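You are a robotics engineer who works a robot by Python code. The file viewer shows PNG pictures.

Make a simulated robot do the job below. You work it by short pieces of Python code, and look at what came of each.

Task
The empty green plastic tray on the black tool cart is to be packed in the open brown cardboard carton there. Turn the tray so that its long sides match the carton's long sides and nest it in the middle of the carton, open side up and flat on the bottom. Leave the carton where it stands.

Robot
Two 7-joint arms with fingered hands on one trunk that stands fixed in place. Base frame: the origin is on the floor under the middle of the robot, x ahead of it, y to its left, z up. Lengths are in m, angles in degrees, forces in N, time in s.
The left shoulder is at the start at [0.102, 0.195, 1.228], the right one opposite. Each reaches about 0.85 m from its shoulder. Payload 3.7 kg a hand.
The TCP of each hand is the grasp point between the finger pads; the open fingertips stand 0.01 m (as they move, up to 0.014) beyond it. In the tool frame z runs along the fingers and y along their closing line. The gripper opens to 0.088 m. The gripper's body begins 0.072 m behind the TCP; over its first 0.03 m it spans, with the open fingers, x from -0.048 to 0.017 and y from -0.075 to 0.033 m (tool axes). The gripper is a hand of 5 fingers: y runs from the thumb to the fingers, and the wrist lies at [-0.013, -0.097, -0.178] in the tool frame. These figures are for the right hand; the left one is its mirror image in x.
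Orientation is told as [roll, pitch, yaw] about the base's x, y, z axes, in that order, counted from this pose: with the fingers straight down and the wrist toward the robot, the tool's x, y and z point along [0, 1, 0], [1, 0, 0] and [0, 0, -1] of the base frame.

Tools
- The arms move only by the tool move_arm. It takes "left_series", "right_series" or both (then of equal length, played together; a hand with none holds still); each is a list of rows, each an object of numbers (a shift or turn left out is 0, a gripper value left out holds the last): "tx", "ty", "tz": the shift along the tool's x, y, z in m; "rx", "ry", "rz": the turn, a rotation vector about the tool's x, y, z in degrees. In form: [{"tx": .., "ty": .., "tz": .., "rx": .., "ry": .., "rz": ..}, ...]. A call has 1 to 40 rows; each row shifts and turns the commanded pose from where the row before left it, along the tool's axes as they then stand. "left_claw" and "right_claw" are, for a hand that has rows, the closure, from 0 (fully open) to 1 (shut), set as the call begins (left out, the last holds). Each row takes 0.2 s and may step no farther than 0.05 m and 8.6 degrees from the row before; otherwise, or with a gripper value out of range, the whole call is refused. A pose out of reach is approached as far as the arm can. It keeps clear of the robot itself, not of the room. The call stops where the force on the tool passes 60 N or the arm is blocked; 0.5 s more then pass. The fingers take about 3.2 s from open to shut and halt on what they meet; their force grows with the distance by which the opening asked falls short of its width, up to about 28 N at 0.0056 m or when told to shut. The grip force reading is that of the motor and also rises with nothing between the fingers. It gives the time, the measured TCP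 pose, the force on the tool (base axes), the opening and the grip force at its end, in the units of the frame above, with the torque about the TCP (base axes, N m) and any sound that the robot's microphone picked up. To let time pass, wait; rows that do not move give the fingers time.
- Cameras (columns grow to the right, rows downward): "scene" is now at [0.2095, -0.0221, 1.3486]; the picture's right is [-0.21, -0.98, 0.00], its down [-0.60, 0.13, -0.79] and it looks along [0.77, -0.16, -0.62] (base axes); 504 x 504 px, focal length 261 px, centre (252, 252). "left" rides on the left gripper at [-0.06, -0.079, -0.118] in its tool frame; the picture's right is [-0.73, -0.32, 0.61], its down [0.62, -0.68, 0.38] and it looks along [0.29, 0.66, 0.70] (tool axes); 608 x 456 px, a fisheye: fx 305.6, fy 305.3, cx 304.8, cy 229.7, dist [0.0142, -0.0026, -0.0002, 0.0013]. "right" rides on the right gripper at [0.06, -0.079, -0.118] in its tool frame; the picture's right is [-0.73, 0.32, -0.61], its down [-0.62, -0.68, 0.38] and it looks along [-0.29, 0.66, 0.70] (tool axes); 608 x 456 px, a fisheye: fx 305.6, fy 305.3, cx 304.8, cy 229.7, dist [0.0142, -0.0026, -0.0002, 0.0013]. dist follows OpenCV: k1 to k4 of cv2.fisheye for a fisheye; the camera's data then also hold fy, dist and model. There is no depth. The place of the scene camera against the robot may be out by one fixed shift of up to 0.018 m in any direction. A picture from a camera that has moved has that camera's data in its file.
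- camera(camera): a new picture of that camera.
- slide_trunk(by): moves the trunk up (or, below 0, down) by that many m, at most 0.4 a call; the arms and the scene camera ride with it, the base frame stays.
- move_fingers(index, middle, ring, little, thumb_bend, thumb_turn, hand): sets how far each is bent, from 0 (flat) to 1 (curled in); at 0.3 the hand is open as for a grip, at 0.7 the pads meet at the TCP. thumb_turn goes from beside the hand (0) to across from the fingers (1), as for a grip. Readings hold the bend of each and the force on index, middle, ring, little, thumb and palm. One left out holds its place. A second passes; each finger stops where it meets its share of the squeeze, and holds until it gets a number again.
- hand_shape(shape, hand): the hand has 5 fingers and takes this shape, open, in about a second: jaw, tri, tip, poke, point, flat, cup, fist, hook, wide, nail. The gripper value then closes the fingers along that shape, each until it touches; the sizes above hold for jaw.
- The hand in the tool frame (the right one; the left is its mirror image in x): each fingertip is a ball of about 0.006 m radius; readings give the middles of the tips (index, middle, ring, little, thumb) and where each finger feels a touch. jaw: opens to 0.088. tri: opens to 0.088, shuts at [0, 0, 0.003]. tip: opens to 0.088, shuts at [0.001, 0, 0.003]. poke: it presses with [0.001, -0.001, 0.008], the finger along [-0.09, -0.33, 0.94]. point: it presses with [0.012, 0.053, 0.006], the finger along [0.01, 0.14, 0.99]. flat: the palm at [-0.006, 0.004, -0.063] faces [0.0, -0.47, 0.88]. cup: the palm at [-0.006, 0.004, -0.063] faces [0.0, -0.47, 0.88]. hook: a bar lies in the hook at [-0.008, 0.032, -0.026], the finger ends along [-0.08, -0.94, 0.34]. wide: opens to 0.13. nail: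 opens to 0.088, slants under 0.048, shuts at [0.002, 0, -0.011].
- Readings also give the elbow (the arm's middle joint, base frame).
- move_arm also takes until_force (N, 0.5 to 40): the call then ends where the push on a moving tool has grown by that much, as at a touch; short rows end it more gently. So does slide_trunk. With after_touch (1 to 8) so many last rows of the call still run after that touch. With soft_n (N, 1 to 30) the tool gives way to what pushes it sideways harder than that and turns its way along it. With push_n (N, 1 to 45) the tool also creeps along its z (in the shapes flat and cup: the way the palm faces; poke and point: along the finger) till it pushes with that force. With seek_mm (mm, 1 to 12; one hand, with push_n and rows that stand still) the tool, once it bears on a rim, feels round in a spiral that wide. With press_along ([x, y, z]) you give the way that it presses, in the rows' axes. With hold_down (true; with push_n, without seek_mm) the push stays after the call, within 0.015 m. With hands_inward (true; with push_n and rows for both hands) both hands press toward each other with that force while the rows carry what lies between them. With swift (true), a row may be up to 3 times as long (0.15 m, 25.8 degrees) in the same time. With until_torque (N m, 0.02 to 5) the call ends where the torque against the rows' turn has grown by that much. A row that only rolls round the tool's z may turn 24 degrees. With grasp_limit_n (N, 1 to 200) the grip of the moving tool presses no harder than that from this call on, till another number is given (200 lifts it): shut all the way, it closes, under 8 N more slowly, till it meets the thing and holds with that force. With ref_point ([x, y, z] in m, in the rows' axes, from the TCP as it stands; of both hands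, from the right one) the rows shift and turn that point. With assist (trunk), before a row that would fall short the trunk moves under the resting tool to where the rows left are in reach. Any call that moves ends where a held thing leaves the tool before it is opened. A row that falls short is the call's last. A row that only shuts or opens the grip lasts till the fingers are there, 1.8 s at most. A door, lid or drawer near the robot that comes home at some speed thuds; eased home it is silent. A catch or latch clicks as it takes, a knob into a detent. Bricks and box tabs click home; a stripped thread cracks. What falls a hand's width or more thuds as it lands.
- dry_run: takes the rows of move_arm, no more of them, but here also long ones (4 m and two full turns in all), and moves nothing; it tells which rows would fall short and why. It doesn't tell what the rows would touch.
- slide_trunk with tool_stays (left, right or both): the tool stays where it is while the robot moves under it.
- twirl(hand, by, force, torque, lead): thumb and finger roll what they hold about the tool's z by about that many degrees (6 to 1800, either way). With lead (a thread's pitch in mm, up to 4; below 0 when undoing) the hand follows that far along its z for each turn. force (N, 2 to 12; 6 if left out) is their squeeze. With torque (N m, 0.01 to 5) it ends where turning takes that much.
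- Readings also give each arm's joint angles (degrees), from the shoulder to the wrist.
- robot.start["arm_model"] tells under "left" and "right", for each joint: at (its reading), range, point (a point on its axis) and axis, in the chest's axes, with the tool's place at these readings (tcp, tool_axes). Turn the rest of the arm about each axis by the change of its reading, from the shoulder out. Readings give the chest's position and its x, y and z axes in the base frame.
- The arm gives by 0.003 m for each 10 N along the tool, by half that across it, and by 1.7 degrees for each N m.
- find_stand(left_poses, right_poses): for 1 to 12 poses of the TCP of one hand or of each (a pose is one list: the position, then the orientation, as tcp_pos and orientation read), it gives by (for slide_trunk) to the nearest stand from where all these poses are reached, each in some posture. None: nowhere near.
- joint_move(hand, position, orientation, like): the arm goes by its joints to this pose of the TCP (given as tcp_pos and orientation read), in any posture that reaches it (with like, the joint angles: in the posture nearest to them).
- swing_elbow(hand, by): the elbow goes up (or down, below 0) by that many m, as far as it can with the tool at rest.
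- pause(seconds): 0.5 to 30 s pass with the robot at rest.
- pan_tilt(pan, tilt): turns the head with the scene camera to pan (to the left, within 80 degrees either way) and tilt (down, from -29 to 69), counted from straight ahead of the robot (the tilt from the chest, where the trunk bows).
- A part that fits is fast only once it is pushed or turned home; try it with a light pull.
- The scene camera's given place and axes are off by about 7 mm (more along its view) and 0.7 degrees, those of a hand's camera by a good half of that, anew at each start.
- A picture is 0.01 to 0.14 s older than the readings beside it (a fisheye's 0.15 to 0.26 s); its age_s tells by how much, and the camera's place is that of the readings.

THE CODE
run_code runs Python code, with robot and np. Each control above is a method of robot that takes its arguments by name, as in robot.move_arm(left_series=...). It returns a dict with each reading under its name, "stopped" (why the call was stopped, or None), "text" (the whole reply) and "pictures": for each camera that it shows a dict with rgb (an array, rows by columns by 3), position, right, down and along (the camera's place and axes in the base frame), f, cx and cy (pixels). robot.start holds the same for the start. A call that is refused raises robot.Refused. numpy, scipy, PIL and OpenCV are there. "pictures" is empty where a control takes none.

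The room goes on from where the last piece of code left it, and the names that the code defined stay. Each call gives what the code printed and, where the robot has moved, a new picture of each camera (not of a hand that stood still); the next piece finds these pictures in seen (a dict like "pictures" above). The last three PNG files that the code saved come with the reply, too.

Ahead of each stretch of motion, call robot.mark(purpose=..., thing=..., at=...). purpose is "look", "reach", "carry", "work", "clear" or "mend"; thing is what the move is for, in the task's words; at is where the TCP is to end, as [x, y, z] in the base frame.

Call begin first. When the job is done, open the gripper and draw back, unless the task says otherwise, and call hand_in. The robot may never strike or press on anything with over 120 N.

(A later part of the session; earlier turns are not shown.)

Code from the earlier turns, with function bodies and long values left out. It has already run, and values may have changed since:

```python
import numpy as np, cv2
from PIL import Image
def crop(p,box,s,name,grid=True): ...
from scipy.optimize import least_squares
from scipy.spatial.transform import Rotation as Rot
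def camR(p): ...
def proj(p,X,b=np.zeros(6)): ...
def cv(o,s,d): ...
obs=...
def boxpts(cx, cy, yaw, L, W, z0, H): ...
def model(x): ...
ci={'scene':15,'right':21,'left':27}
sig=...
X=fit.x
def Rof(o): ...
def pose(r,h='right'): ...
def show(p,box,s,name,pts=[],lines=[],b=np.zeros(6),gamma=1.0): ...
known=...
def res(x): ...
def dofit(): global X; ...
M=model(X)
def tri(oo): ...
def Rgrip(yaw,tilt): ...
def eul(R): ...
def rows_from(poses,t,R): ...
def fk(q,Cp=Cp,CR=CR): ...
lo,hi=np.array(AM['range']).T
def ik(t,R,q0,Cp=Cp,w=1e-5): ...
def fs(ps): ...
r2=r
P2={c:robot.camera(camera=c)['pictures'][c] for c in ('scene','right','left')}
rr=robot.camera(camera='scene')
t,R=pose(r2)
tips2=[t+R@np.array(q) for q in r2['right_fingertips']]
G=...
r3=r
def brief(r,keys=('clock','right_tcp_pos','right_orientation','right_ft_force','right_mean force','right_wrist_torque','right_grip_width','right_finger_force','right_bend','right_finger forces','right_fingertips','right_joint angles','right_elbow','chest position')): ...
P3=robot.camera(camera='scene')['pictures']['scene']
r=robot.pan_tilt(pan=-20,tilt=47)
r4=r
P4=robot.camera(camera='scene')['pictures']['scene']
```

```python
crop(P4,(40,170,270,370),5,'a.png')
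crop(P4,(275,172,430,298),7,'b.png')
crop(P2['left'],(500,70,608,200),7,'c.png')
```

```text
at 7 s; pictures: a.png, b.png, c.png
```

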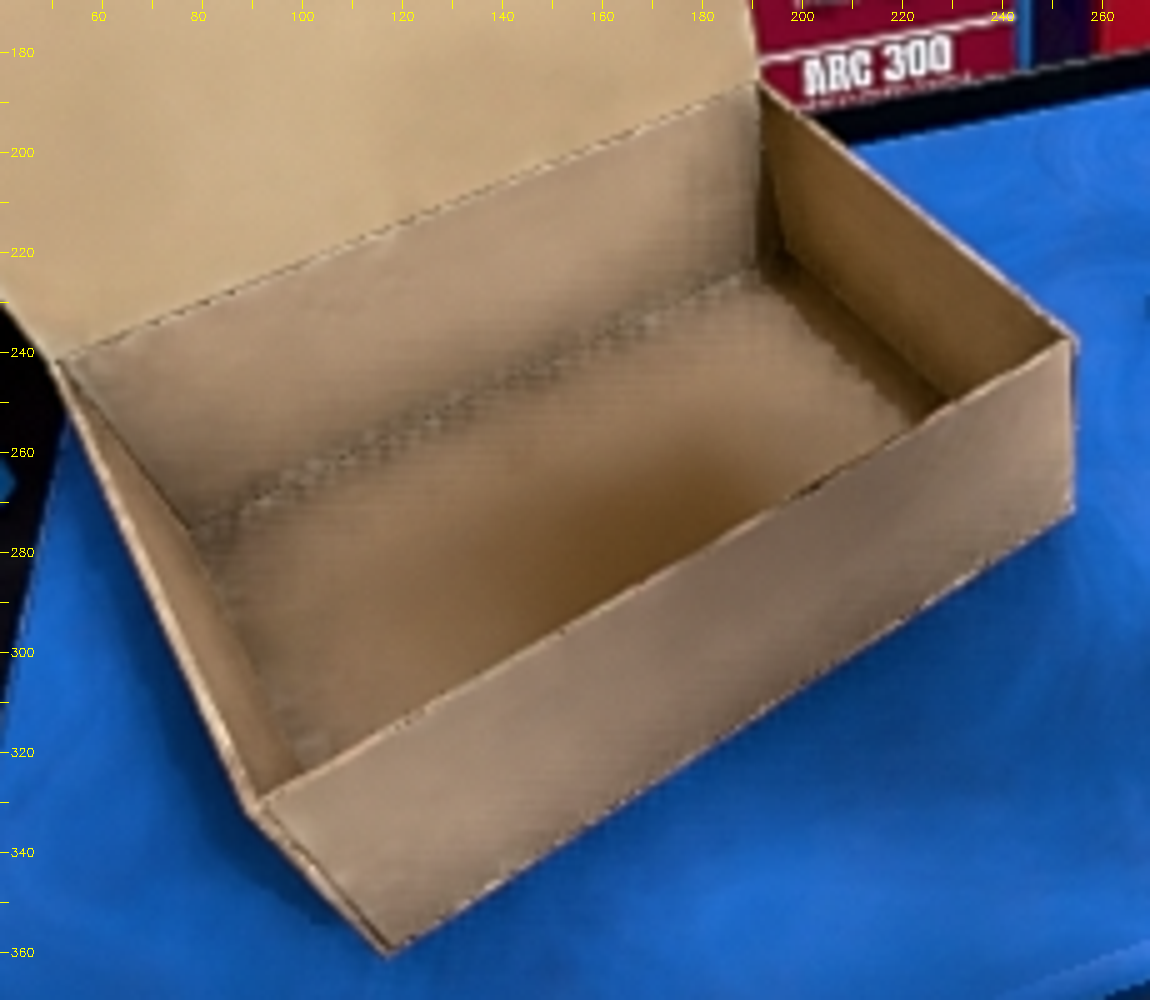

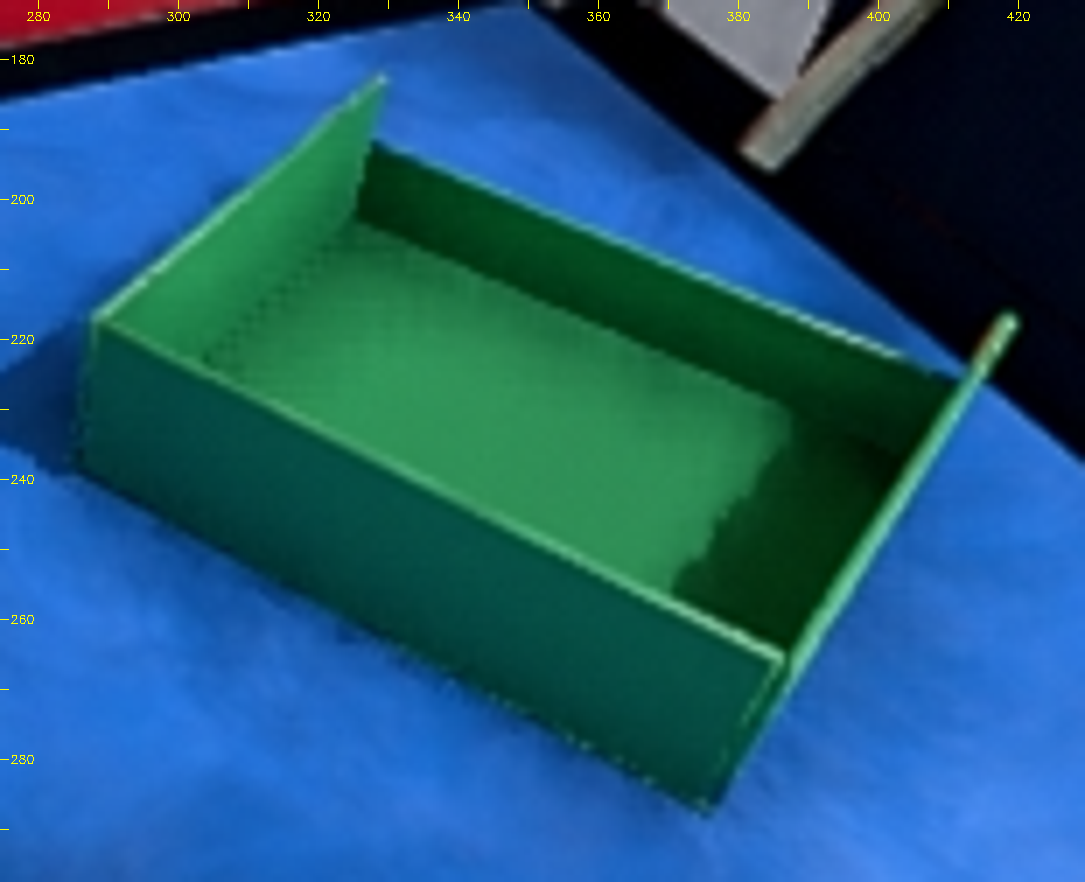

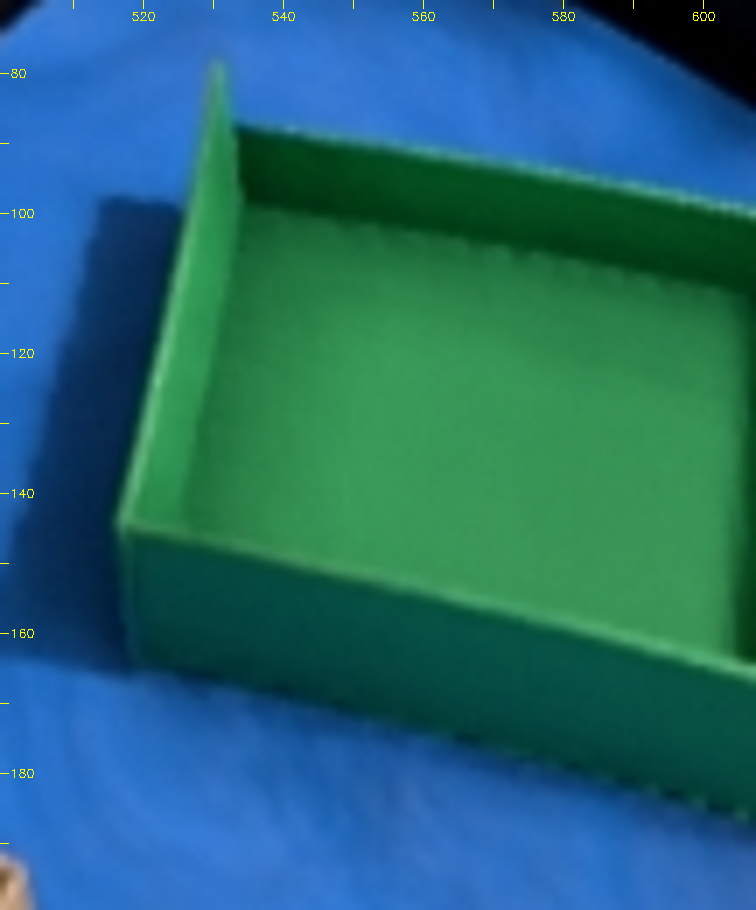

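```python
obs+= [('scene',P2['scene'],cv((140,345),7,dict(At=(76,496),Bt=(368,70),Ct=(975,152),Dt=(893,662),Db=(888,860),Ab=(90,684)))),
 ('right',P2['right'],{**cv((45,0),5,dict(FLt=(50,700),FRt=(696,982),BRt=(834,629),BLt=(309,368),FLb=(57,845),FRb=(629,1093),LR=(1063,305))),
    **cv((205,200),8,dict(At=(210,117),Bt=(762,256),Dt=(208,918),Db=(111,953),Cb=(684,992)))}),
 ('left',P2['left'],{**cv((310,70),4,dict(FLt=(380,1104),FRt=(773,493),BRt=(375,333),BLt=(45,813),FLb=(452,1112),FRb=(789,597),LR=(157,34))),
    **cv((500,70),7,dict(At=(116,524),Bt=(215,57),Ab=(130,665)))}),
 ('scene',P4,{**cv((40,170),5,dict(FLt=(247,813),FRt=(1079,339),BRt=(760,78),BLt=(51,361),FLb=(387,958),FRb=(1074,511))),
    **cv((275,172),7,dict(At=(91,319),Bt=(381,72),Ct=(1020,316),Dt=(797,669),Db=(712,817),Ab=(75,468)))})]
known+=[('scene',P2['scene'],tips2[i],u,1.5) for i,u in cv((270,10),5,{4:(688,990)}).items()]
t3,R3=pose(r3)
known+=[('scene',P3,t3+R3@np.array(r3['right_fingertips'][0]),np.array([270+400/5-.5,10+812/5-.5]),2.5)]
# extra: base-frame shift of scene camera
X=np.r_[X[:33],0,0,0]
def pj(c,p,Y,x=None):
    x=X if x is None else x
    Y=np.atleast_2d(Y)
    return proj(p,Y-(x[33:36] if c=='scene' else 0),x[ci[c]:ci[c]+6])
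def res(x):
    d=model(x); r=[]
    for c,p,o in obs:
        ks=list(o); r+=list(((pj(c,p,np.array([d[n] for n in ks]),x)-np.array([o[n] for n in ks]))/.5).ravel())
    for c,p,Xk,u,s in known: r+=list((pj(c,p,Xk,x)[0]-u)/s)
    for c in ci: r+=list(x[ci[c]:ci[c]+6]/sig[c])
    r+=list(x[33:36]/.007)
    return np.array(r)
sig['scene']=np.r_[.005,.005,.008,[np.radians(.6)]*3]
def dofit():
    global X,M
    fit=least_squares(res,X,loss='soft_l1',f_scale=2); X=fit.x; M=model(X)
    sd=np.sqrt(np.diag(np.linalg.inv(fit.jac.T@fit.jac)))
    print(X[:15],np.degrees(X[[3,9]]));print(sd[:15]);print(X[15:33].reshape(3,6),X[33:]); print(np.abs(fit.fun).max(),fit.fun.std())
    return fit
fit=dofit()
for c,p,o in obs: print(c,{n:tuple((pj(c,p,M[n])[0]-u).round(1).tolist()) for n,u in o.items()})
for c,p,Xk,u,s in known: print(pj(c,p,Xk)[0]-u)
```

```text
[ 0.8514  0.6004 -0.346  -1.0439  0.1965  0.1668  0.0573  0.6282  0.0189  0.3525  0.2551  0.1942  0.0882 -0.0005  0.1884] [-59.813   20.1977]
[0.0021 0.0017 0.0017 0.003  0.0009 0.0009 0.0006 0.0021 0.0012 0.0027 0.0011 0.001  0.0007 0.0012 0.0011]
[[-0.001   0.0024 -0.0121  0.0107  0.0035 -0.0065]
 [ 0.0022  0.0006 -0.0032  0.0041 -0.0001 -0.0092]
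 [ 0.0033 -0.0018  0.0036 -0.0019 -0.0012  0.0027]] [ 0.0027  0.0057 -0.0047]
2.5410577178445237 0.7448482061807212
scene {'At': (0.0, 0.2), 'Bt': (-0.0, -0.1), 'Ct': (-0.5, 0.1), 'Dt': (0.6, 0.6), 'Ab': (-0.7, -0.1), 'Db': (-0.2, -0.2), 'FLt': (-0.4, 0.2), 'FRt': (0.6, -0.0), 'BRt': (0.3, -0.5), 'BLt': (-0.2, -0.4), 'FLb': (0.1, -0.1), 'FRb': (0.3, 0.0), 'LL': (0.1, 0.0), 'LR': (-0.0, -0.2)}
right {'At': (0.3, -0.1), 'Bt': (0.2, 0.2), 'Ct': (-0.4, 0.1), 'Dt': (0.2, -0.2), 'Db': (0.1, 0.0), 'Cb': (-0.2, -0.4), 'FLt': (-0.1, -0.2), 'FRt': (-0.1, 0.5), 'BRt': (-0.2, -0.1), 'BLt': (0.0, -0.5), 'FLb': (-0.3, 0.3), 'FRb': (-0.2, 0.1), 'LL': (-0.5, 0.6), 'LR': (-0.9, -0.2)}
left {'At': (-0.2, -0.3), 'Bt': (-0.7, -0.2), 'Ab': (-0.1, 0.9), 'FLt': (0.2, -0.8), 'FRt': (0.6, 0.0), 'BRt': (-0.5, -0.6), 'BLt': (-0.0, 0.2), 'FLb': (0.3, 0.3), 'FRb': (-0.1, 0.3), 'LL': (-0.2, -0.3), 'LR': (-0.2, -0.1)}
scene {'At': (-0.2, -0.1), 'Bt': (0.1, -0.3), 'Ct': (0.2, 0.2), 'Dt': (-0.5, 1.1), 'Db': (-0.2, -0.3), 'Ab': (0.8, -0.2), 'Cb': (-0.4, -0.1)}
scene {'At': (-0.2, 0.3), 'Bt': (0.1, -0.4), 'Ct': (-0.1, 0.2), 'Dt': (0.0, -0.4), 'Db': (-0.0, 0.2), 'Ab': (0.8, 0.5)}
right {'FLt': (0.2, -0.5), 'FRt': (0.2, 0.9), 'BRt': (0.1, -0.5), 'BLt': (0.4, 0.7), 'FLb': (-0.2, -0.7), 'FRb': (0.3, -0.3), 'LR': (-0.1, -0.3), 'At': (1.3, 0.2), 'Bt': (-0.2, 0.2), 'Dt': (0.2, 0.1), 'Db': (-0.1, 0.3), 'Cb': (0.1, -0.2)}
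left {'FLt': (-0.2, -0.8), 'FRt': (0.3, 0.4), 'BRt': (0.0, 0.7), 'BLt': (0.5, 0.1), 'FLb': (-0.3, 0.4), 'FRb': (0.2, -0.1), 'LR': (0.1, -0.1), 'At': (-0.0, 0.5), 'Bt': (0.0, -0.1), 'Ab': (0.3, -0.4)}
scene {'FLt': (0.2, -0.2), 'FRt': (-0.3, -0.7), 'BRt': (0.2, 0.3), 'BLt': (-0.2, 0.8), 'FLb': (-0.1, -0.0), 'FRb': (-0.1, -0.2), 'At': (-0.2, -0.2), 'Bt': (0.3, -0.3), 'Ct': (-0.1, 0.3), 'Dt': (0.5, 0.1), 'Db': (0.0, 0.1), 'Ab': (-0.8, 0.1)}
[0.8701 1.0163]
[-0.1884  0.5382]
[0.3196 0.3822]
[-0.6355  0.8023]
[ 0.3873 -1.9789]
[ 0.2222 -0.5027]
[-3.0112  0.3333]
at 7 s; pictures: none, as the robot has not moved
```

```python
Cp=np.array(r4['chest position']); CR=np.array(r4['chest axes']).T
def FK(q): return fk(q,Cp,CR)
def IK(t,R,q0,w=1e-5):
    def f(q):
        a,B,_=FK(q); return np.r_[a-t,.2*Rot.from_matrix(R.T@B).as_rotvec(),w*(q-q0)]
    s=least_squares(f,np.clip(q0,lo+1,hi-1),bounds=(lo,hi)); return s.x,np.linalg.norm(s.fun[:6])
yawT=np.degrees(X[3])+90; yawC=np.degrees(X[9])+90
en=np.array([np.cos(np.radians(yawT)),np.sin(np.radians(yawT)),0]); ex=np.array([-en[1],en[0],0]); ez=np.array([0,0,1.])
g=(M['Ct']+M['Dt'])/2+.0015*en+.005*ex
Rg=Rgrip(yawT,16)
pre=g+.024*en+.06*ez
cc=np.r_[X[7:9],X[0]]; vv=np.array([-np.sin(X[9]),np.cos(X[9]),0]); uu=np.array([np.cos(X[9]),np.sin(X[9]),0])
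pl=cc-vv*(X[4]/2-.015)+[0,0,X[6]-.033]
q0=np.array(r4['right_joint angles']); print(FK(q0)[0])
for seed in ([66,78,-42,103,90,-81,-9],[50,70,-10,110,80,-80,-10],[90,80,-60,110,90,-70,0]):
    q1,e=IK(pre,Rg,np.array(seed,float)); print(q1,e)
    for s in np.linspace(0,1,9):
        a,B,pts=FK(q0+(q1-q0)*s); print('  ',a.round(3),pts[5].round(2),pts[3].round(2))
    q=q1
    for a,b in [(pre-.096*ez,Rg),((pre+pl+.12*ez)/2,Rgrip(70,16)),(pl+.12*ez,Rgrip(yawC,16)),(pl,Rgrip(yawC,16))]:
        q,e=IK(a,b,q); print('   ->',q.round(0),round(e,4),FK(q)[2][3].round(2))
```

```text
[ 0.3619 -0.2359  1.273 ]
[ 71.6419  88.601  -35.9243 116.8049  93.7835 -77.0633  -2.3094] 9.450739033795209e-07
   [ 0.362 -0.236  1.273] [ 0.27 -0.25  1.45] [ 0.13 -0.48  1.29]
   [ 0.367 -0.162  1.293] [ 0.3  -0.29  1.44] [ 0.14 -0.49  1.27]
   [ 0.385 -0.133  1.367] [ 0.33 -0.32  1.42] [ 0.15 -0.5   1.25]
   [ 0.442 -0.174  1.444] [ 0.37 -0.35  1.39] [ 0.16 -0.51  1.23]
   [ 0.532 -0.269  1.458] [ 0.4  -0.38  1.35] [ 0.17 -0.52  1.21]
   [ 0.618 -0.367  1.38 ] [ 0.43 -0.4   1.31] [ 0.18 -0.52  1.18]
   [ 0.657 -0.423  1.23 ] [ 0.46 -0.41  1.27] [ 0.19 -0.53  1.16]
   [ 0.625 -0.419  1.073] [ 0.48 -0.41  1.22] [ 0.21 -0.53  1.14]
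   [ 0.535 -0.378  0.969] [ 0.5  -0.41  1.17] [ 0.22 -0.53  1.12]
   -> [ 63.  88. -44. 117.  86. -62.  -3.] 0.0 [ 0.22 -0.53  1.11]
   -> [ 94.  55. -49. 110.  92. -94. -20.] 0.0 [ 0.38 -0.46  1.06]
   -> [ 105.   24.  -58.   85.   93. -102.  -50.] 0.0 [ 0.5  -0.31  1.07]
   -> [ 94.  26. -63.  86.  85. -92. -56.] 0.0 [ 0.48 -0.32  1.01]
[ 43.0859  79.9294  -1.2459 116.8071  88.6068 -86.5647  -2.1095] 2.251111048640891e-06
   [ 0.362 -0.236  1.273] [ 0.27 -0.25  1.45] [ 0.13 -0.48  1.29]
   [ 0.368 -0.155  1.297] [ 0.3  -0.28  1.44] [ 0.15 -0.49  1.27]
   [ 0.383 -0.124  1.378] [ 0.34 -0.32  1.42] [ 0.16 -0.51  1.25]
   [ 0.438 -0.167  1.459] [ 0.37 -0.35  1.39] [ 0.18 -0.51  1.22]
   [ 0.53  -0.266  1.475] [ 0.4  -0.37  1.36] [ 0.19 -0.52  1.19]
   [ 0.62  -0.367  1.393] [ 0.43 -0.39  1.32] [ 0.2  -0.53  1.16]
   [ 0.66  -0.423  1.238] [ 0.46 -0.4   1.27] [ 0.21 -0.53  1.13]
   [ 0.627 -0.419  1.076] [ 0.48 -0.41  1.22] [ 0.22 -0.53  1.1 ]
   [ 0.535 -0.378  0.969] [ 0.5  -0.41  1.17] [ 0.23 -0.52  1.07]
   -> [ 27.  75.   1. 117.  79. -76.  -5.] 0.0 [ 0.21 -0.52  1.04]
   -> [  79.   43.  -27.  110.   81. -110.  -21.] 0.0 [ 0.4  -0.41  0.99]
   -> [  96.   17.  -42.   85.   80. -114.  -51.] 0.0 [ 0.49 -0.27  1.02]
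   -> [  84.   20.  -46.   86.   73. -104.  -58.] 0.0 [ 0.47 -0.29  0.97]
[ 92.6636  89.0203 -57.3566 116.8052  94.1415 -76.4242  -2.3546] 3.0723593681560603e-07
   [ 0.362 -0.236  1.273] [ 0.27 -0.25  1.45] [ 0.13 -0.48  1.29]
   [ 0.367 -0.166  1.294] [ 0.3  -0.29  1.44] [ 0.13 -0.49  1.27]
   [ 0.386 -0.142  1.369] [ 0.33 -0.33  1.42] [ 0.14 -0.5   1.24]
   [ 0.441 -0.189  1.445] [ 0.36 -0.37  1.39] [ 0.14 -0.51  1.22]
   [ 0.528 -0.288  1.457] [ 0.39 -0.39  1.35] [ 0.15 -0.52  1.2 ]
   [ 0.612 -0.386  1.375] [ 0.42 -0.41  1.31] [ 0.17 -0.52  1.18]
   [ 0.652 -0.435  1.225] [ 0.45 -0.42  1.26] [ 0.18 -0.53  1.16]
   [ 0.622 -0.423  1.069] [ 0.48 -0.42  1.21] [ 0.2  -0.53  1.14]
   [ 0.535 -0.378  0.969] [ 0.5  -0.41  1.17] [ 0.22 -0.53  1.13]
   -> [ 84.  89. -66. 117.  86. -61.  -3.] 0.0 [ 0.22 -0.53  1.11]
   -> [104.  59. -64. 110.  96. -87. -20.] 0.0 [ 0.38 -0.47  1.09]
   -> [111.  27. -68.  85.  99. -96. -51.] 0.0 [ 0.49 -0.32  1.1 ]
   -> [100.  28. -73.  86.  92. -86. -56.] 0.0 [ 0.48 -0.33  1.04]
at 7 s; pictures: none, as the robot has not moved
```

```python
fl=lambda a:[float(v) for v in a]
q1,e=IK(pre,Rg,np.array([85,85,-50,115,92,-76,-2.]))
robot.mark(purpose="reach",thing="green plastic tray",at=fl(g+.0155*en-.036*ez))
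try:
    r=robot.joint_move(hand='right',position=fl(pre),orientation=fl(eul(Rg)),like=fl(q1)); brief(r); r5=r
    P5={c:robot.camera(camera=c)['pictures'][c] for c in ('scene','right','left')}
except robot.Refused as e: print('refused',e)
```

```text
stopped None
clock: 11.6
right_tcp_pos: [0.5337, -0.3785, 0.9681]
right_orientation: [0.2, 16.2, 29.9]
right_ft_force: [-0.1, 0.5, 1.3]
right_wrist_torque: [0.01, 0.01, -0.01]
right_grip_width: 0.0239
right_finger_force: 0.1
right_shape: fingers
right_bend: [0.84, 0.8, 0.8, 0.8, 0.39, 0.98]
right_finger forces: [0.0, 0.1, 0.0, 0.1, 0.0, 0.0]
right_fingertips: [[0.0035, -0.0128, -0.0192], [-0.0084, -0.0086, -0.0129], [-0.02, -0.0099, -0.0172], [-0.0299, -0.0075, -0.0231], [-0.0004, -0.045, 0.0022]]
right_joint angles: [80.3, 88.7, -44.7, 116.7, 94.0, -77.1, -2.0]
right_elbow: [0.2167, -0.5266, 1.1221]
trunk travel left (down, up): [-0.147, 0.269]
chest position: [0.1676, 0.0001, 1.1323]
head pan, tilt: [-20.0, 47.0]
at 12 s; pictures: scene, right
```

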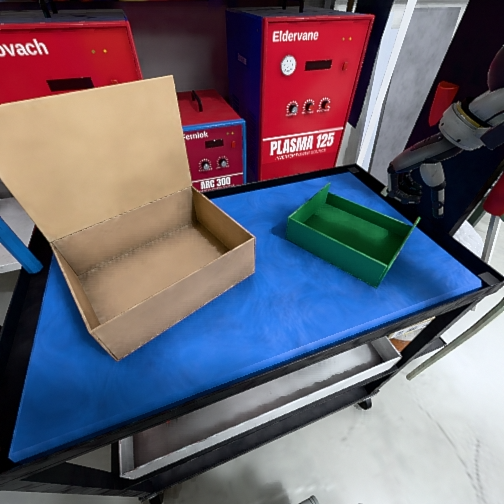

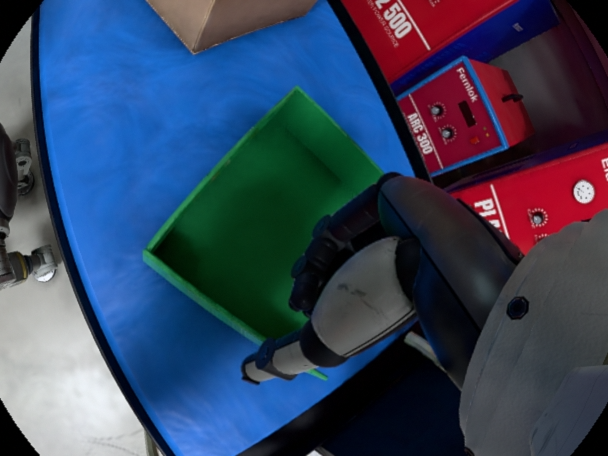

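```python
def show2(c,p,box,s,name,pts=[],lines=[],gamma=1.0):
    im=Image.fromarray(p['rgb']).crop(box).resize(((box[2]-box[0])*s,(box[3]-box[1])*s),Image.BICUBIC)
    a=(255*(np.array(im)/255.)**gamma).astype(np.uint8).copy()
    f=lambda Xs:((pj(c,p,Xs)-box[:2]+.5)*s)
    for L in lines:
        q=f(np.linspace(L[0],L[1],12)).round().astype(np.int32)
        cv2.polylines(a,[q],False,L[2] if len(L)>2 else (255,255,0),1,cv2.LINE_AA)
    for Xp in pts:
        cv2.circle(a,tuple(int(v) for v in f(Xp)[0].round()),3,(255,0,255),-1)
    Image.fromarray(a).save(name)
def edges(M,ns): 
    return [(M[ns[i]+l],M[ns[(i+1)%4]+l]) for i in range(4) for l in 'tb']+[(M[n+'t'],M[n+'b']) for n in ns]
def tipsof(r):
    t,R=pose(r); return [t+R@np.array(q) for q in r['right_fingertips']]
CN=['FL','BL','BR','FR']
show2('right',P5['right'],(125,30,405,400),3,'a.png',tipsof(r5),edges(M,'ABCD')+edges(M,CN),.7)
show2('right',P5['right'],(125,30,405,400),3,'b.png',gamma=.7)
show2('scene',P5['scene'],(350,120,470,300),6,'c.png',tipsof(r5),edges(M,'ABCD'),.5)
```

```text
at 12 s; pictures: a.png, b.png, c.png
```

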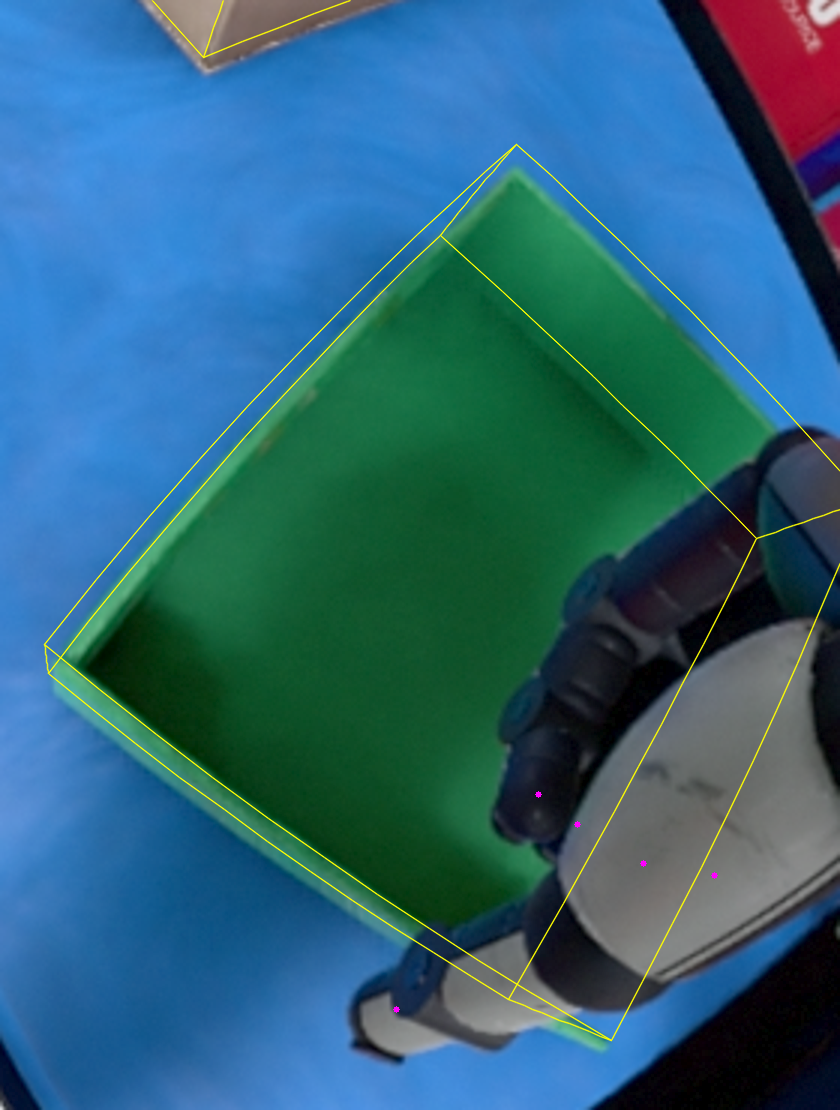

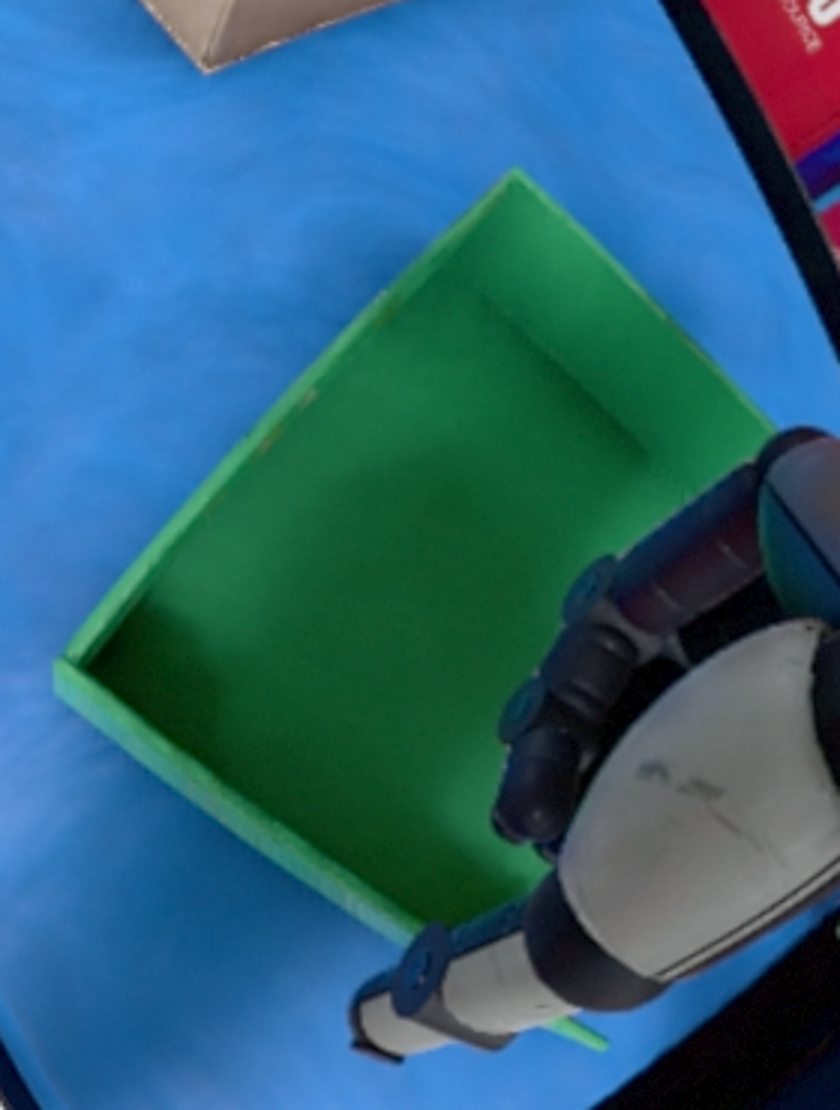

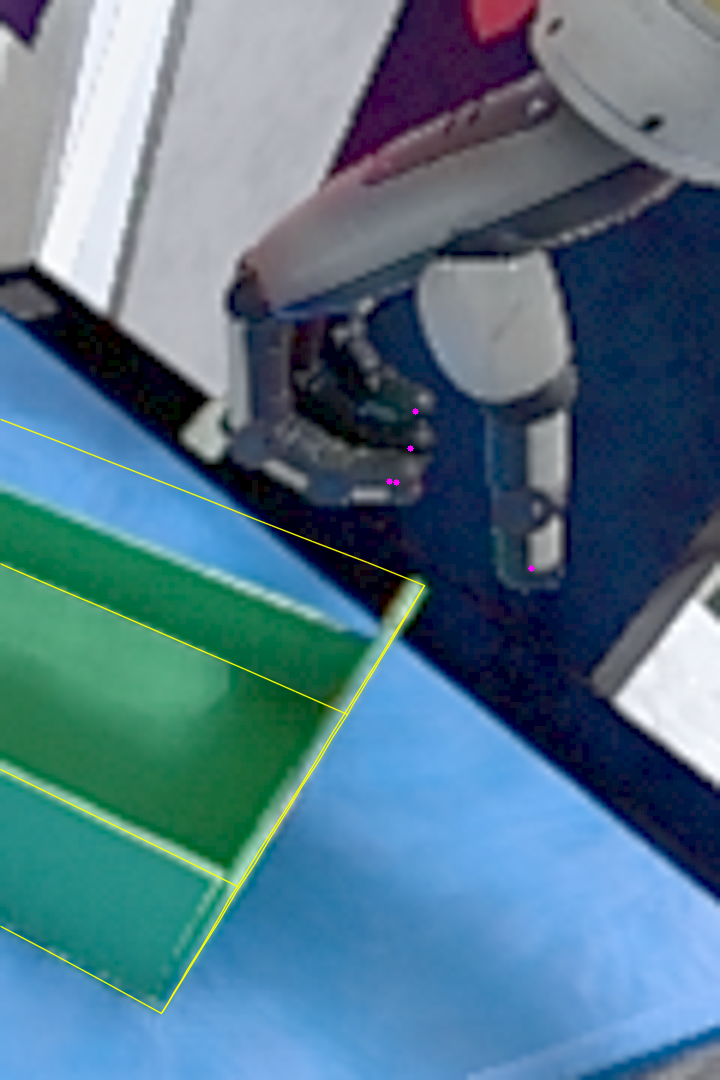

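```python
obs+=[('right',P5['right'],cv((125,30),3,dict(At=(516,166),Dt=(52,660),Db=(54,693),Ct=(606,1051),FRb=(206,73))))]
T5=tipsof(r5)
known+=[('right',P5['right'],T5[i],u,2.) for i,u in cv((125,30),3,{0:(538,802),4:(388,1022)}).items()]
known+=[('scene',P5['scene'],T5[i],u,.7) for i,u in cv((350,120),6,{0:(400,478),4:(529,566)}).items()]
fit=dofit()
for c,p,o in obs[-2:]: print(c,{n:tuple((pj(c,p,M[n])[0]-u).round(1).tolist()) for n,u in o.items()})
for c,p,Xk,u,s in known: print(pj(c,p,Xk)[0]-u)
g_old=g
yawT=np.degrees(X[3])+90; yawC=np.degrees(X[9])+90
en=np.array([np.cos(np.radians(yawT)),np.sin(np.radians(yawT)),0]); ex=np.array([-en[1],en[0],0])
g=(M['Ct']+M['Dt'])/2+.0015*en+.005*ex
t,R=pose(r5); print(g,(g-g_old)@np.array([ex,en,ez]).T,(t-g)@np.array([ex,en,ez]).T)
```

```text
[ 0.8456  0.6037 -0.3503 -1.0488  0.1988  0.169   0.0579  0.6328  0.0188  0.3496  0.2579  0.196   0.0893 -0.0005  0.1902] [-60.0909  20.0308]
[0.0011 0.0007 0.0007 0.0026 0.0005 0.0005 0.0005 0.0013 0.0008 0.0024 0.0006 0.0008 0.0006 0.0012 0.001 ]
[[-0.0031 -0.0008 -0.0109  0.0105  0.0089 -0.0053]
 [ 0.0036 -0.0021 -0.0038 -0.0016  0.0013 -0.0092]
 [ 0.0026 -0.0021  0.005   0.0016 -0.0006  0.0043]] [ 0.0004  0.0069 -0.0074]
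4.033359715193114 0.8712404332836692
scene {'FLt': (0.5, -0.4), 'FRt': (-0.2, -0.7), 'BRt': (0.3, 0.2), 'BLt': (-0.3, 0.6), 'FLb': (0.0, -0.1), 'FRb': (-0.1, -0.2), 'At': (-0.1, -0.2), 'Bt': (0.3, -0.2), 'Ct': (-0.3, 0.7), 'Dt': (0.3, 0.3), 'Db': (-0.2, 0.2), 'Ab': (-0.8, 0.1)}
right {'At': (0.3, -1.1), 'Dt': (0.2, 2.0), 'Db': (0.2, -1.4), 'Ct': (0.2, -0.3), 'FRb': (-0.2, -0.4)}
[0.5836 0.9808]
[-0.5162  0.5   ]
[-0.0446  0.3432]
[-1.0331  0.7713]
[ 0.3903 -2.0337]
[-0.0004 -0.577 ]
[-2.9528  0.4286]
[-3.637  1.204]
[-0.2487 -1.5412]
[-0.4793  0.0047]
[ 0.3516 -0.2388]
[ 0.5164 -0.3948  0.9035] [-0.0049 -0.0005 -0.0053] [0.0055 0.0232 0.0646]
at 12 s; pictures: none, as the robot has not moved
```

```python
from scipy.interpolate import PchipInterpolator
from scipy.spatial.transform import Slerp
def ease(n): 
    s=np.arange(1,n+1)/n; return .35*s+.65*(3*s**2-2*s**3)
Rg=Rgrip(yawT,16)
t,R=pose(r5); B=np.array([ex,en,ez]); a0=B@(t-g)
path=PchipInterpolator([0,.55,.82,1],[a0,[.001,.023,.009],[0,.021,-.018],[0,.0165,-.036]])
sl=Slerp([0,1],Rot.from_matrix([R,Rg]))
ps=[(g+path(s)@B,sl(s).as_matrix()) for s in np.clip(ease(9),0,1)]
robot.mark(purpose="reach",thing="green plastic tray",at=fl(ps[-1][0]))
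r=robot.move_arm(right_series=rows_from(ps,t,R)); brief(r); r6=r
P6={c:robot.camera(camera=c)['pictures'][c] for c in ('scene','right')}
print(B@(pose(r6)[0]-g))
show2('right',P6['right'],(180,200,420,440),4,'a.png',gamma=.6)
show2('scene',P6['scene'],(340,170,450,300),7,'c.png',tipsof(r6),gamma=.5)
```

```text
stopped None
clock: 13.9
right_tcp_pos: [0.533, -0.3861, 0.8663]
right_orientation: [-0.2, 15.8, 29.9]
right_ft_force: [-0.4, -0.2, -1.1]
right_wrist_torque: [0.03, 0.0, 0.03]
right_grip_width: 0.0239
right_finger_force: 0.0
right_shape: fingers
right_bend: [0.84, 0.8, 0.8, 0.8, 0.39, 0.98]
right_finger forces: [0.0, 0.0, 0.0, 0.1, 0.0, 0.0]
right_fingertips: [[0.0035, -0.0128, -0.0192], [-0.0084, -0.0086, -0.0129], [-0.02, -0.0099, -0.0172], [-0.0299, -0.0075, -0.0231], [-0.0004, -0.045, 0.0022]]
right_joint angles: [69.4, 89.7, -52.5, 116.0, 86.4, -59.8, -3.8]
right_elbow: [0.2161, -0.5276, 1.1131]
right joints allow a turn about the tool's z of: [90.0, -170.0]
trunk travel left (down, up): [-0.147, 0.269]
chest position: [0.1676, 0.0002, 1.1322]
head pan, tilt: [-20.0, 47.0]
[-0.0007  0.0188 -0.0372]
at 14 s; pictures: scene, right, a.png, c.png
```

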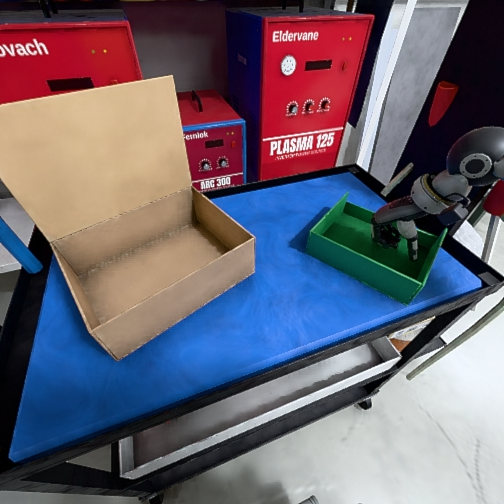

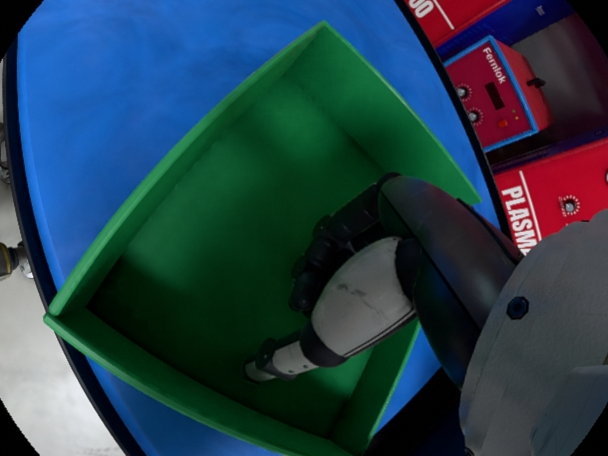

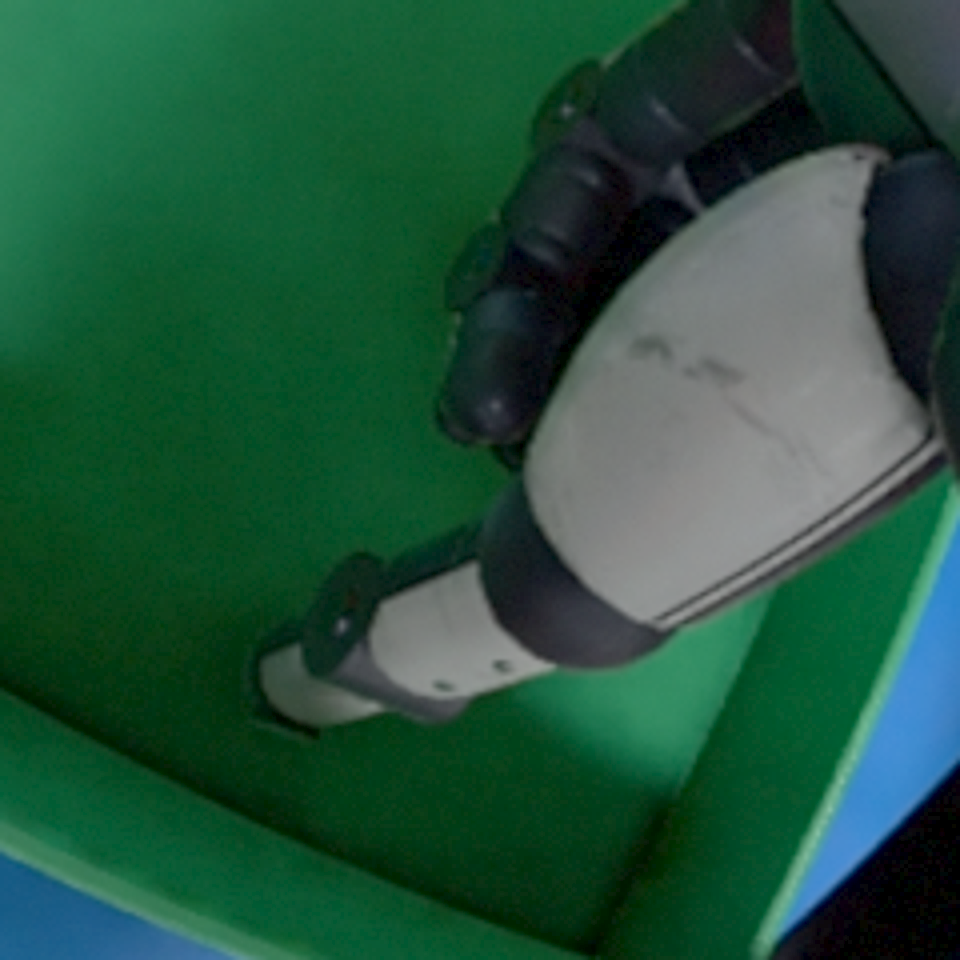

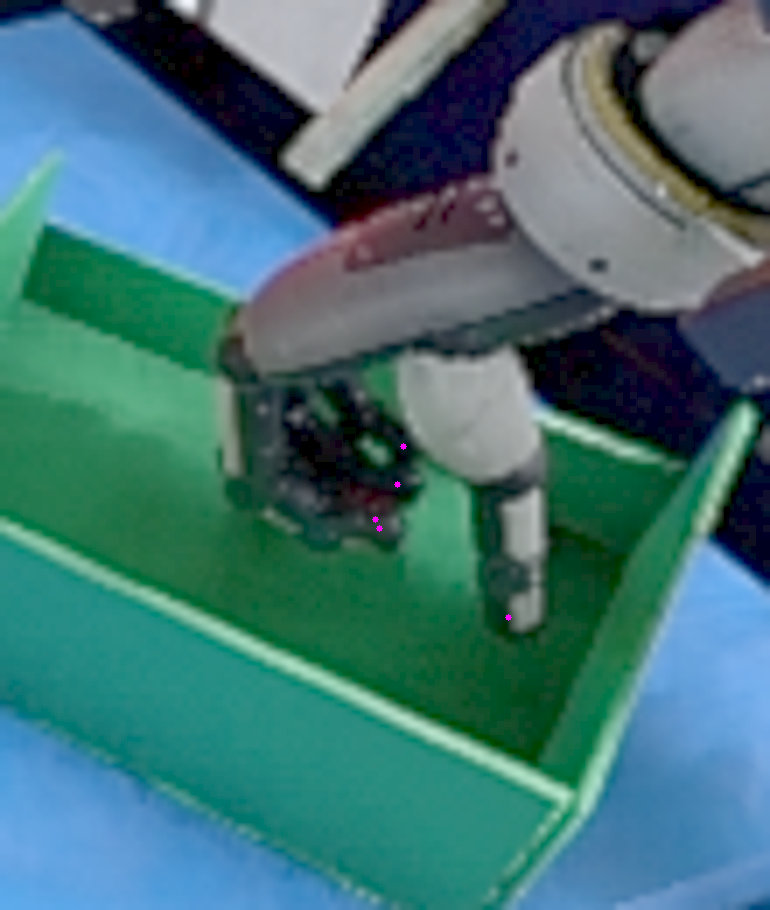

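```python
for p_,row in zip(ps,rows_from(ps,*pose(r5))): print(B@(p_[0]-g),{k:round(v,4) for k,v in row.items()})
print(r6['text'])
print(r6['pictures'].keys())
crop(P6['scene'],(295,180,465,315),6,'a.png')
show2('right',P6['right'],(30,0,510,456),2,'b.png',gamma=.7)
```

```text
[0.0048 0.0232 0.0584] {'tx': -0.0007, 'ty': 0.0017, 'tz': 0.006, 'rx': -0.0122, 'ry': -0.0124, 'rz': -0.0006}
[0.0038 0.0232 0.0484] {'tx': -0.001, 'ty': 0.0028, 'tz': 0.0096, 'rx': -0.0197, 'ry': -0.02, 'rz': -0.0009}
[0.0027 0.0231 0.0357] {'tx': -0.0011, 'ty': 0.0035, 'tz': 0.0122, 'rx': -0.0251, 'ry': -0.0254, 'rz': -0.0011}
[0.0017 0.0231 0.0214] {'tx': -0.0011, 'ty': 0.0039, 'tz': 0.0137, 'rx': -0.0283, 'ry': -0.0286, 'rz': -0.0013}
[0.0009 0.023  0.0067] {'tx': -0.0008, 'ty': 0.004, 'tz': 0.0142, 'rx': -0.0294, 'ry': -0.0297, 'rz': -0.0013}
[ 0.0002  0.0221 -0.0075] {'tx': -0.0007, 'ty': 0.0031, 'tz': 0.0138, 'rx': -0.0283, 'ry': -0.0286, 'rz': -0.0013}
[ 0.      0.0207 -0.02  ] {'tx': -0.0002, 'ty': 0.0021, 'tz': 0.0124, 'rx': -0.0251, 'ry': -0.0254, 'rz': -0.0011}
[-0.      0.0184 -0.0299] {'tx': -0.0, 'ty': 0.0005, 'tz': 0.0101, 'rx': -0.0197, 'ry': -0.02, 'rz': -0.0009}
[-0.      0.0165 -0.036 ] {'tx': -0.0, 'ty': -0.0001, 'tz': 0.0064, 'rx': -0.0122, 'ry': -0.0124, 'rz': -0.0006}
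clock: 13.9
left_tcp_pos: [0.4682, 0.055, 1.2319]
left_orientation: [-0.2, 0.1, 0.0]
left_ft_force: [0.0, 0.4, -0.3]
left_wrist_torque: [0.02, 0.02, -0.02]
left_grip_width: 0.0875
left_finger_force: 0.0
left_shape: jaw
left_bend: [0.3, 0.3, 0.3, 0.3, 0.3, 0.97]
left_finger forces: [0.0, 0.0, 0.0, 0.0, 0.0, 0.0]
left_fingertips: [[-0.0056, 0.0497, 0.0017], [0.0089, 0.0497, 0.0038], [0.0224, 0.0495, -0.0007], [0.0358, 0.0481, -0.0151], [0.0007, -0.0501, 0.0012]]
left_joint angles: [147.8, 31.1, -60.3, 121.4, 99.6, -115.2, 91.3]
left_elbow: [0.4328, 0.3456, 1.2881]
right_tcp_pos: [0.533, -0.3861, 0.8663]
right_orientation: [-0.2, 15.8, 29.9]
right_ft_force: [-0.4, -0.2, -1.1]
right_wrist_torque: [0.03, 0.0, 0.03]
right_grip_width: 0.0239
right_finger_force: 0.0
right_shape: fingers
right_bend: [0.84, 0.8, 0.8, 0.8, 0.39, 0.98]
right_finger forces: [0.0, 0.0, 0.0, 0.1, 0.0, 0.0]
right_fingertips: [[0.0035, -0.0128, -0.0192], [-0.0084, -0.0086, -0.0129], [-0.02, -0.0099, -0.0172], [-0.0299, -0.0075, -0.0231], [-0.0004, -0.045, 0.0022]]
right_joint angles: [69.4, 89.7, -52.5, 116.0, 86.4, -59.8, -3.8]
right_elbow: [0.2161, -0.5276, 1.1131]
right joints allow a turn about the tool's z of: [90.0, -170.0]
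trunk travel left (down, up): [-0.147, 0.269]
chest position: [0.1676, 0.0002, 1.1322]
chest axes: [[0.889, 0.0, -0.4579], [0.0, 1.0, -0.0001], [0.4579, 0.0, 0.889]]
head pan, tilt: [-20.0, 47.0]
dict_keys([])
at 14 s; pictures: a.png, b.png
```

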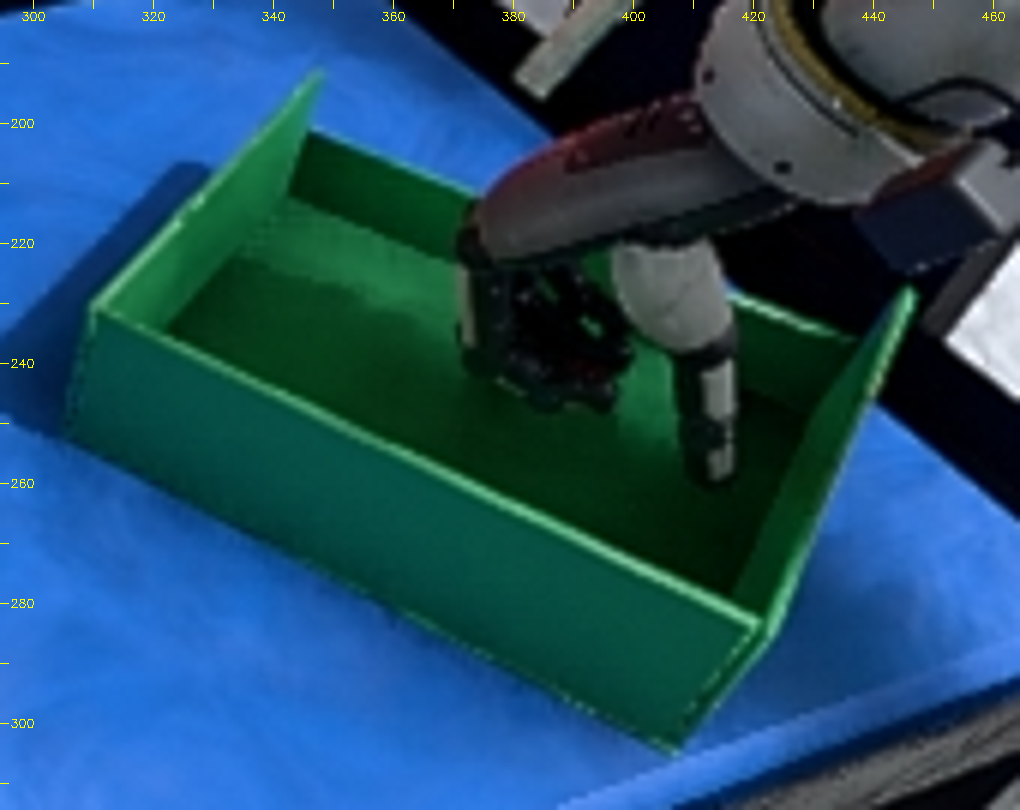

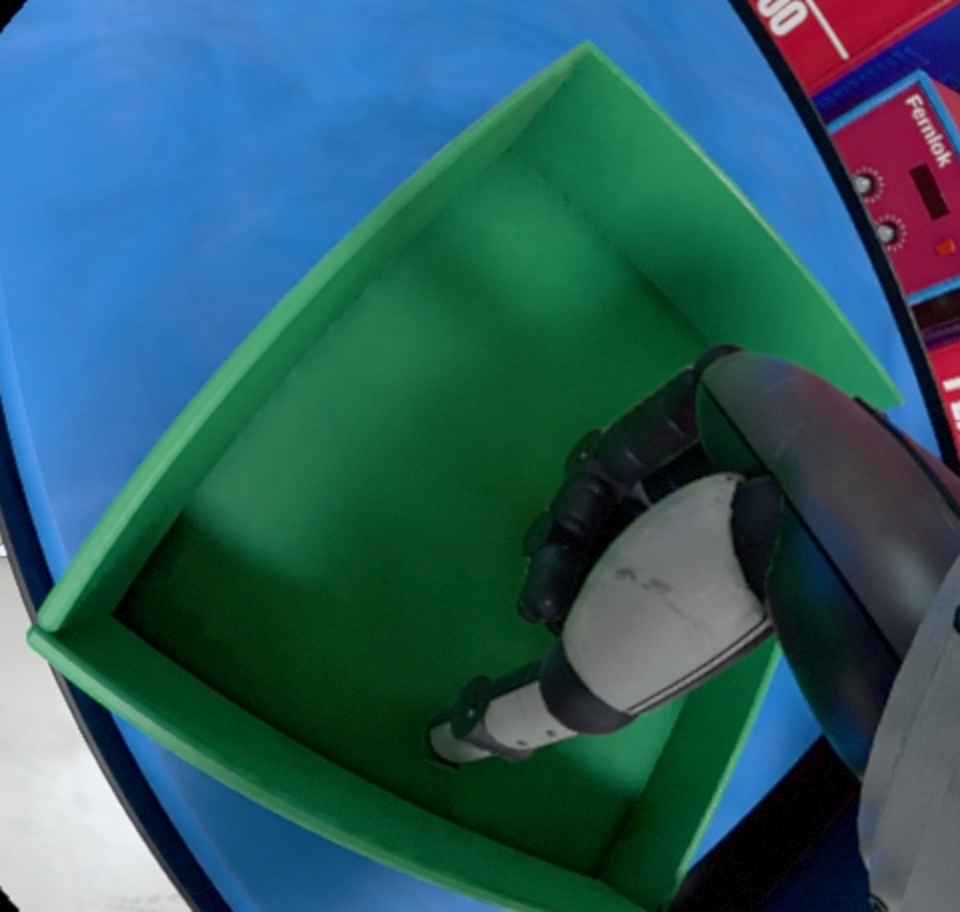

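```python
def traylocal():
    L,W,H=X[4],X[5],X[6]
    # tray frame: x toward the tall long wall, y from CD to AB, z DOWN; origin: bottom centre
    d={}
    for n,(a,b) in dict(A=(1,1),B=(-1,1),C=(-1,-1),D=(1,-1)).items():
        d[n+'b']=np.array([a*W/2,b*L/2,0]); d[n+'t']=np.array([a*W/2,b*L/2,-H])
    return d
def traypts(y): 
    Rt=Rof(y[3:]); return {n:y[:3]+Rt@v for n,v in traylocal().items()}
def fittray(oo,y0):
    def f(y):
        d=traypts(y); return np.concatenate([(pj(c,p,d[n])[0]-u)*(1 if c!='right' else .5) for c,p,o in oo for n,u in o.items()])
    s=least_squares(f,y0,x_scale=[.01]*3+[3]*3); print('tray',s.x,'res',s.fun.round(1)); return s.x
o6=[('scene',P6['scene'],cv((295,180),6,dict(At=(88,304),Bt=(320,68),Ct=(919,291),Dt=(777,637),Db=(680,756),Ab=(65,438)))),
    ('right',P6['right'],cv((30,0),2,dict(At=(588,40),Bt=(905,401),Dt=(27,631))))]
y6=fittray(o6,np.r_[X[1:3],X[0],0,0,yawT]); print(B@(y6[:3]-np.r_[X[1:3],X[0]]))
T6=traypts(y6)
show2('right',P6['right'],(30,0,510,456),2,'b.png',tipsof(r6),edges(T6,'ABCD'),gamma=.7)
Pn={c:robot.camera(camera=c)['pictures'][c] for c in ('scene','right','left')}
show2('scene',Pn['scene'],(270,100,504,330),4,'a.png',tipsof(r6),edges(T6,'ABCD')+[(a,b,(255,0,0)) for a,b in edges(M,'ABCD')],gamma=.7)
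show2('left',Pn['left'],(304,0,608,300),3,'c.png',gamma=.7)
```

```text
tray [ 0.5586 -0.3732  0.8458 -0.4291  0.1557 31.1845] res [-0.1 -0.1  0.2 -0.7 -0.4 -0.3 -1.4 -1.  -1.6 -0.4 -0.9 -0.9 -0.9  0.8 -0.4  0.3 -1.3  1.3]
[ 0.0027 -0.0505  0.0002]
at 14 s; pictures: b.png, a.png, c.png
```

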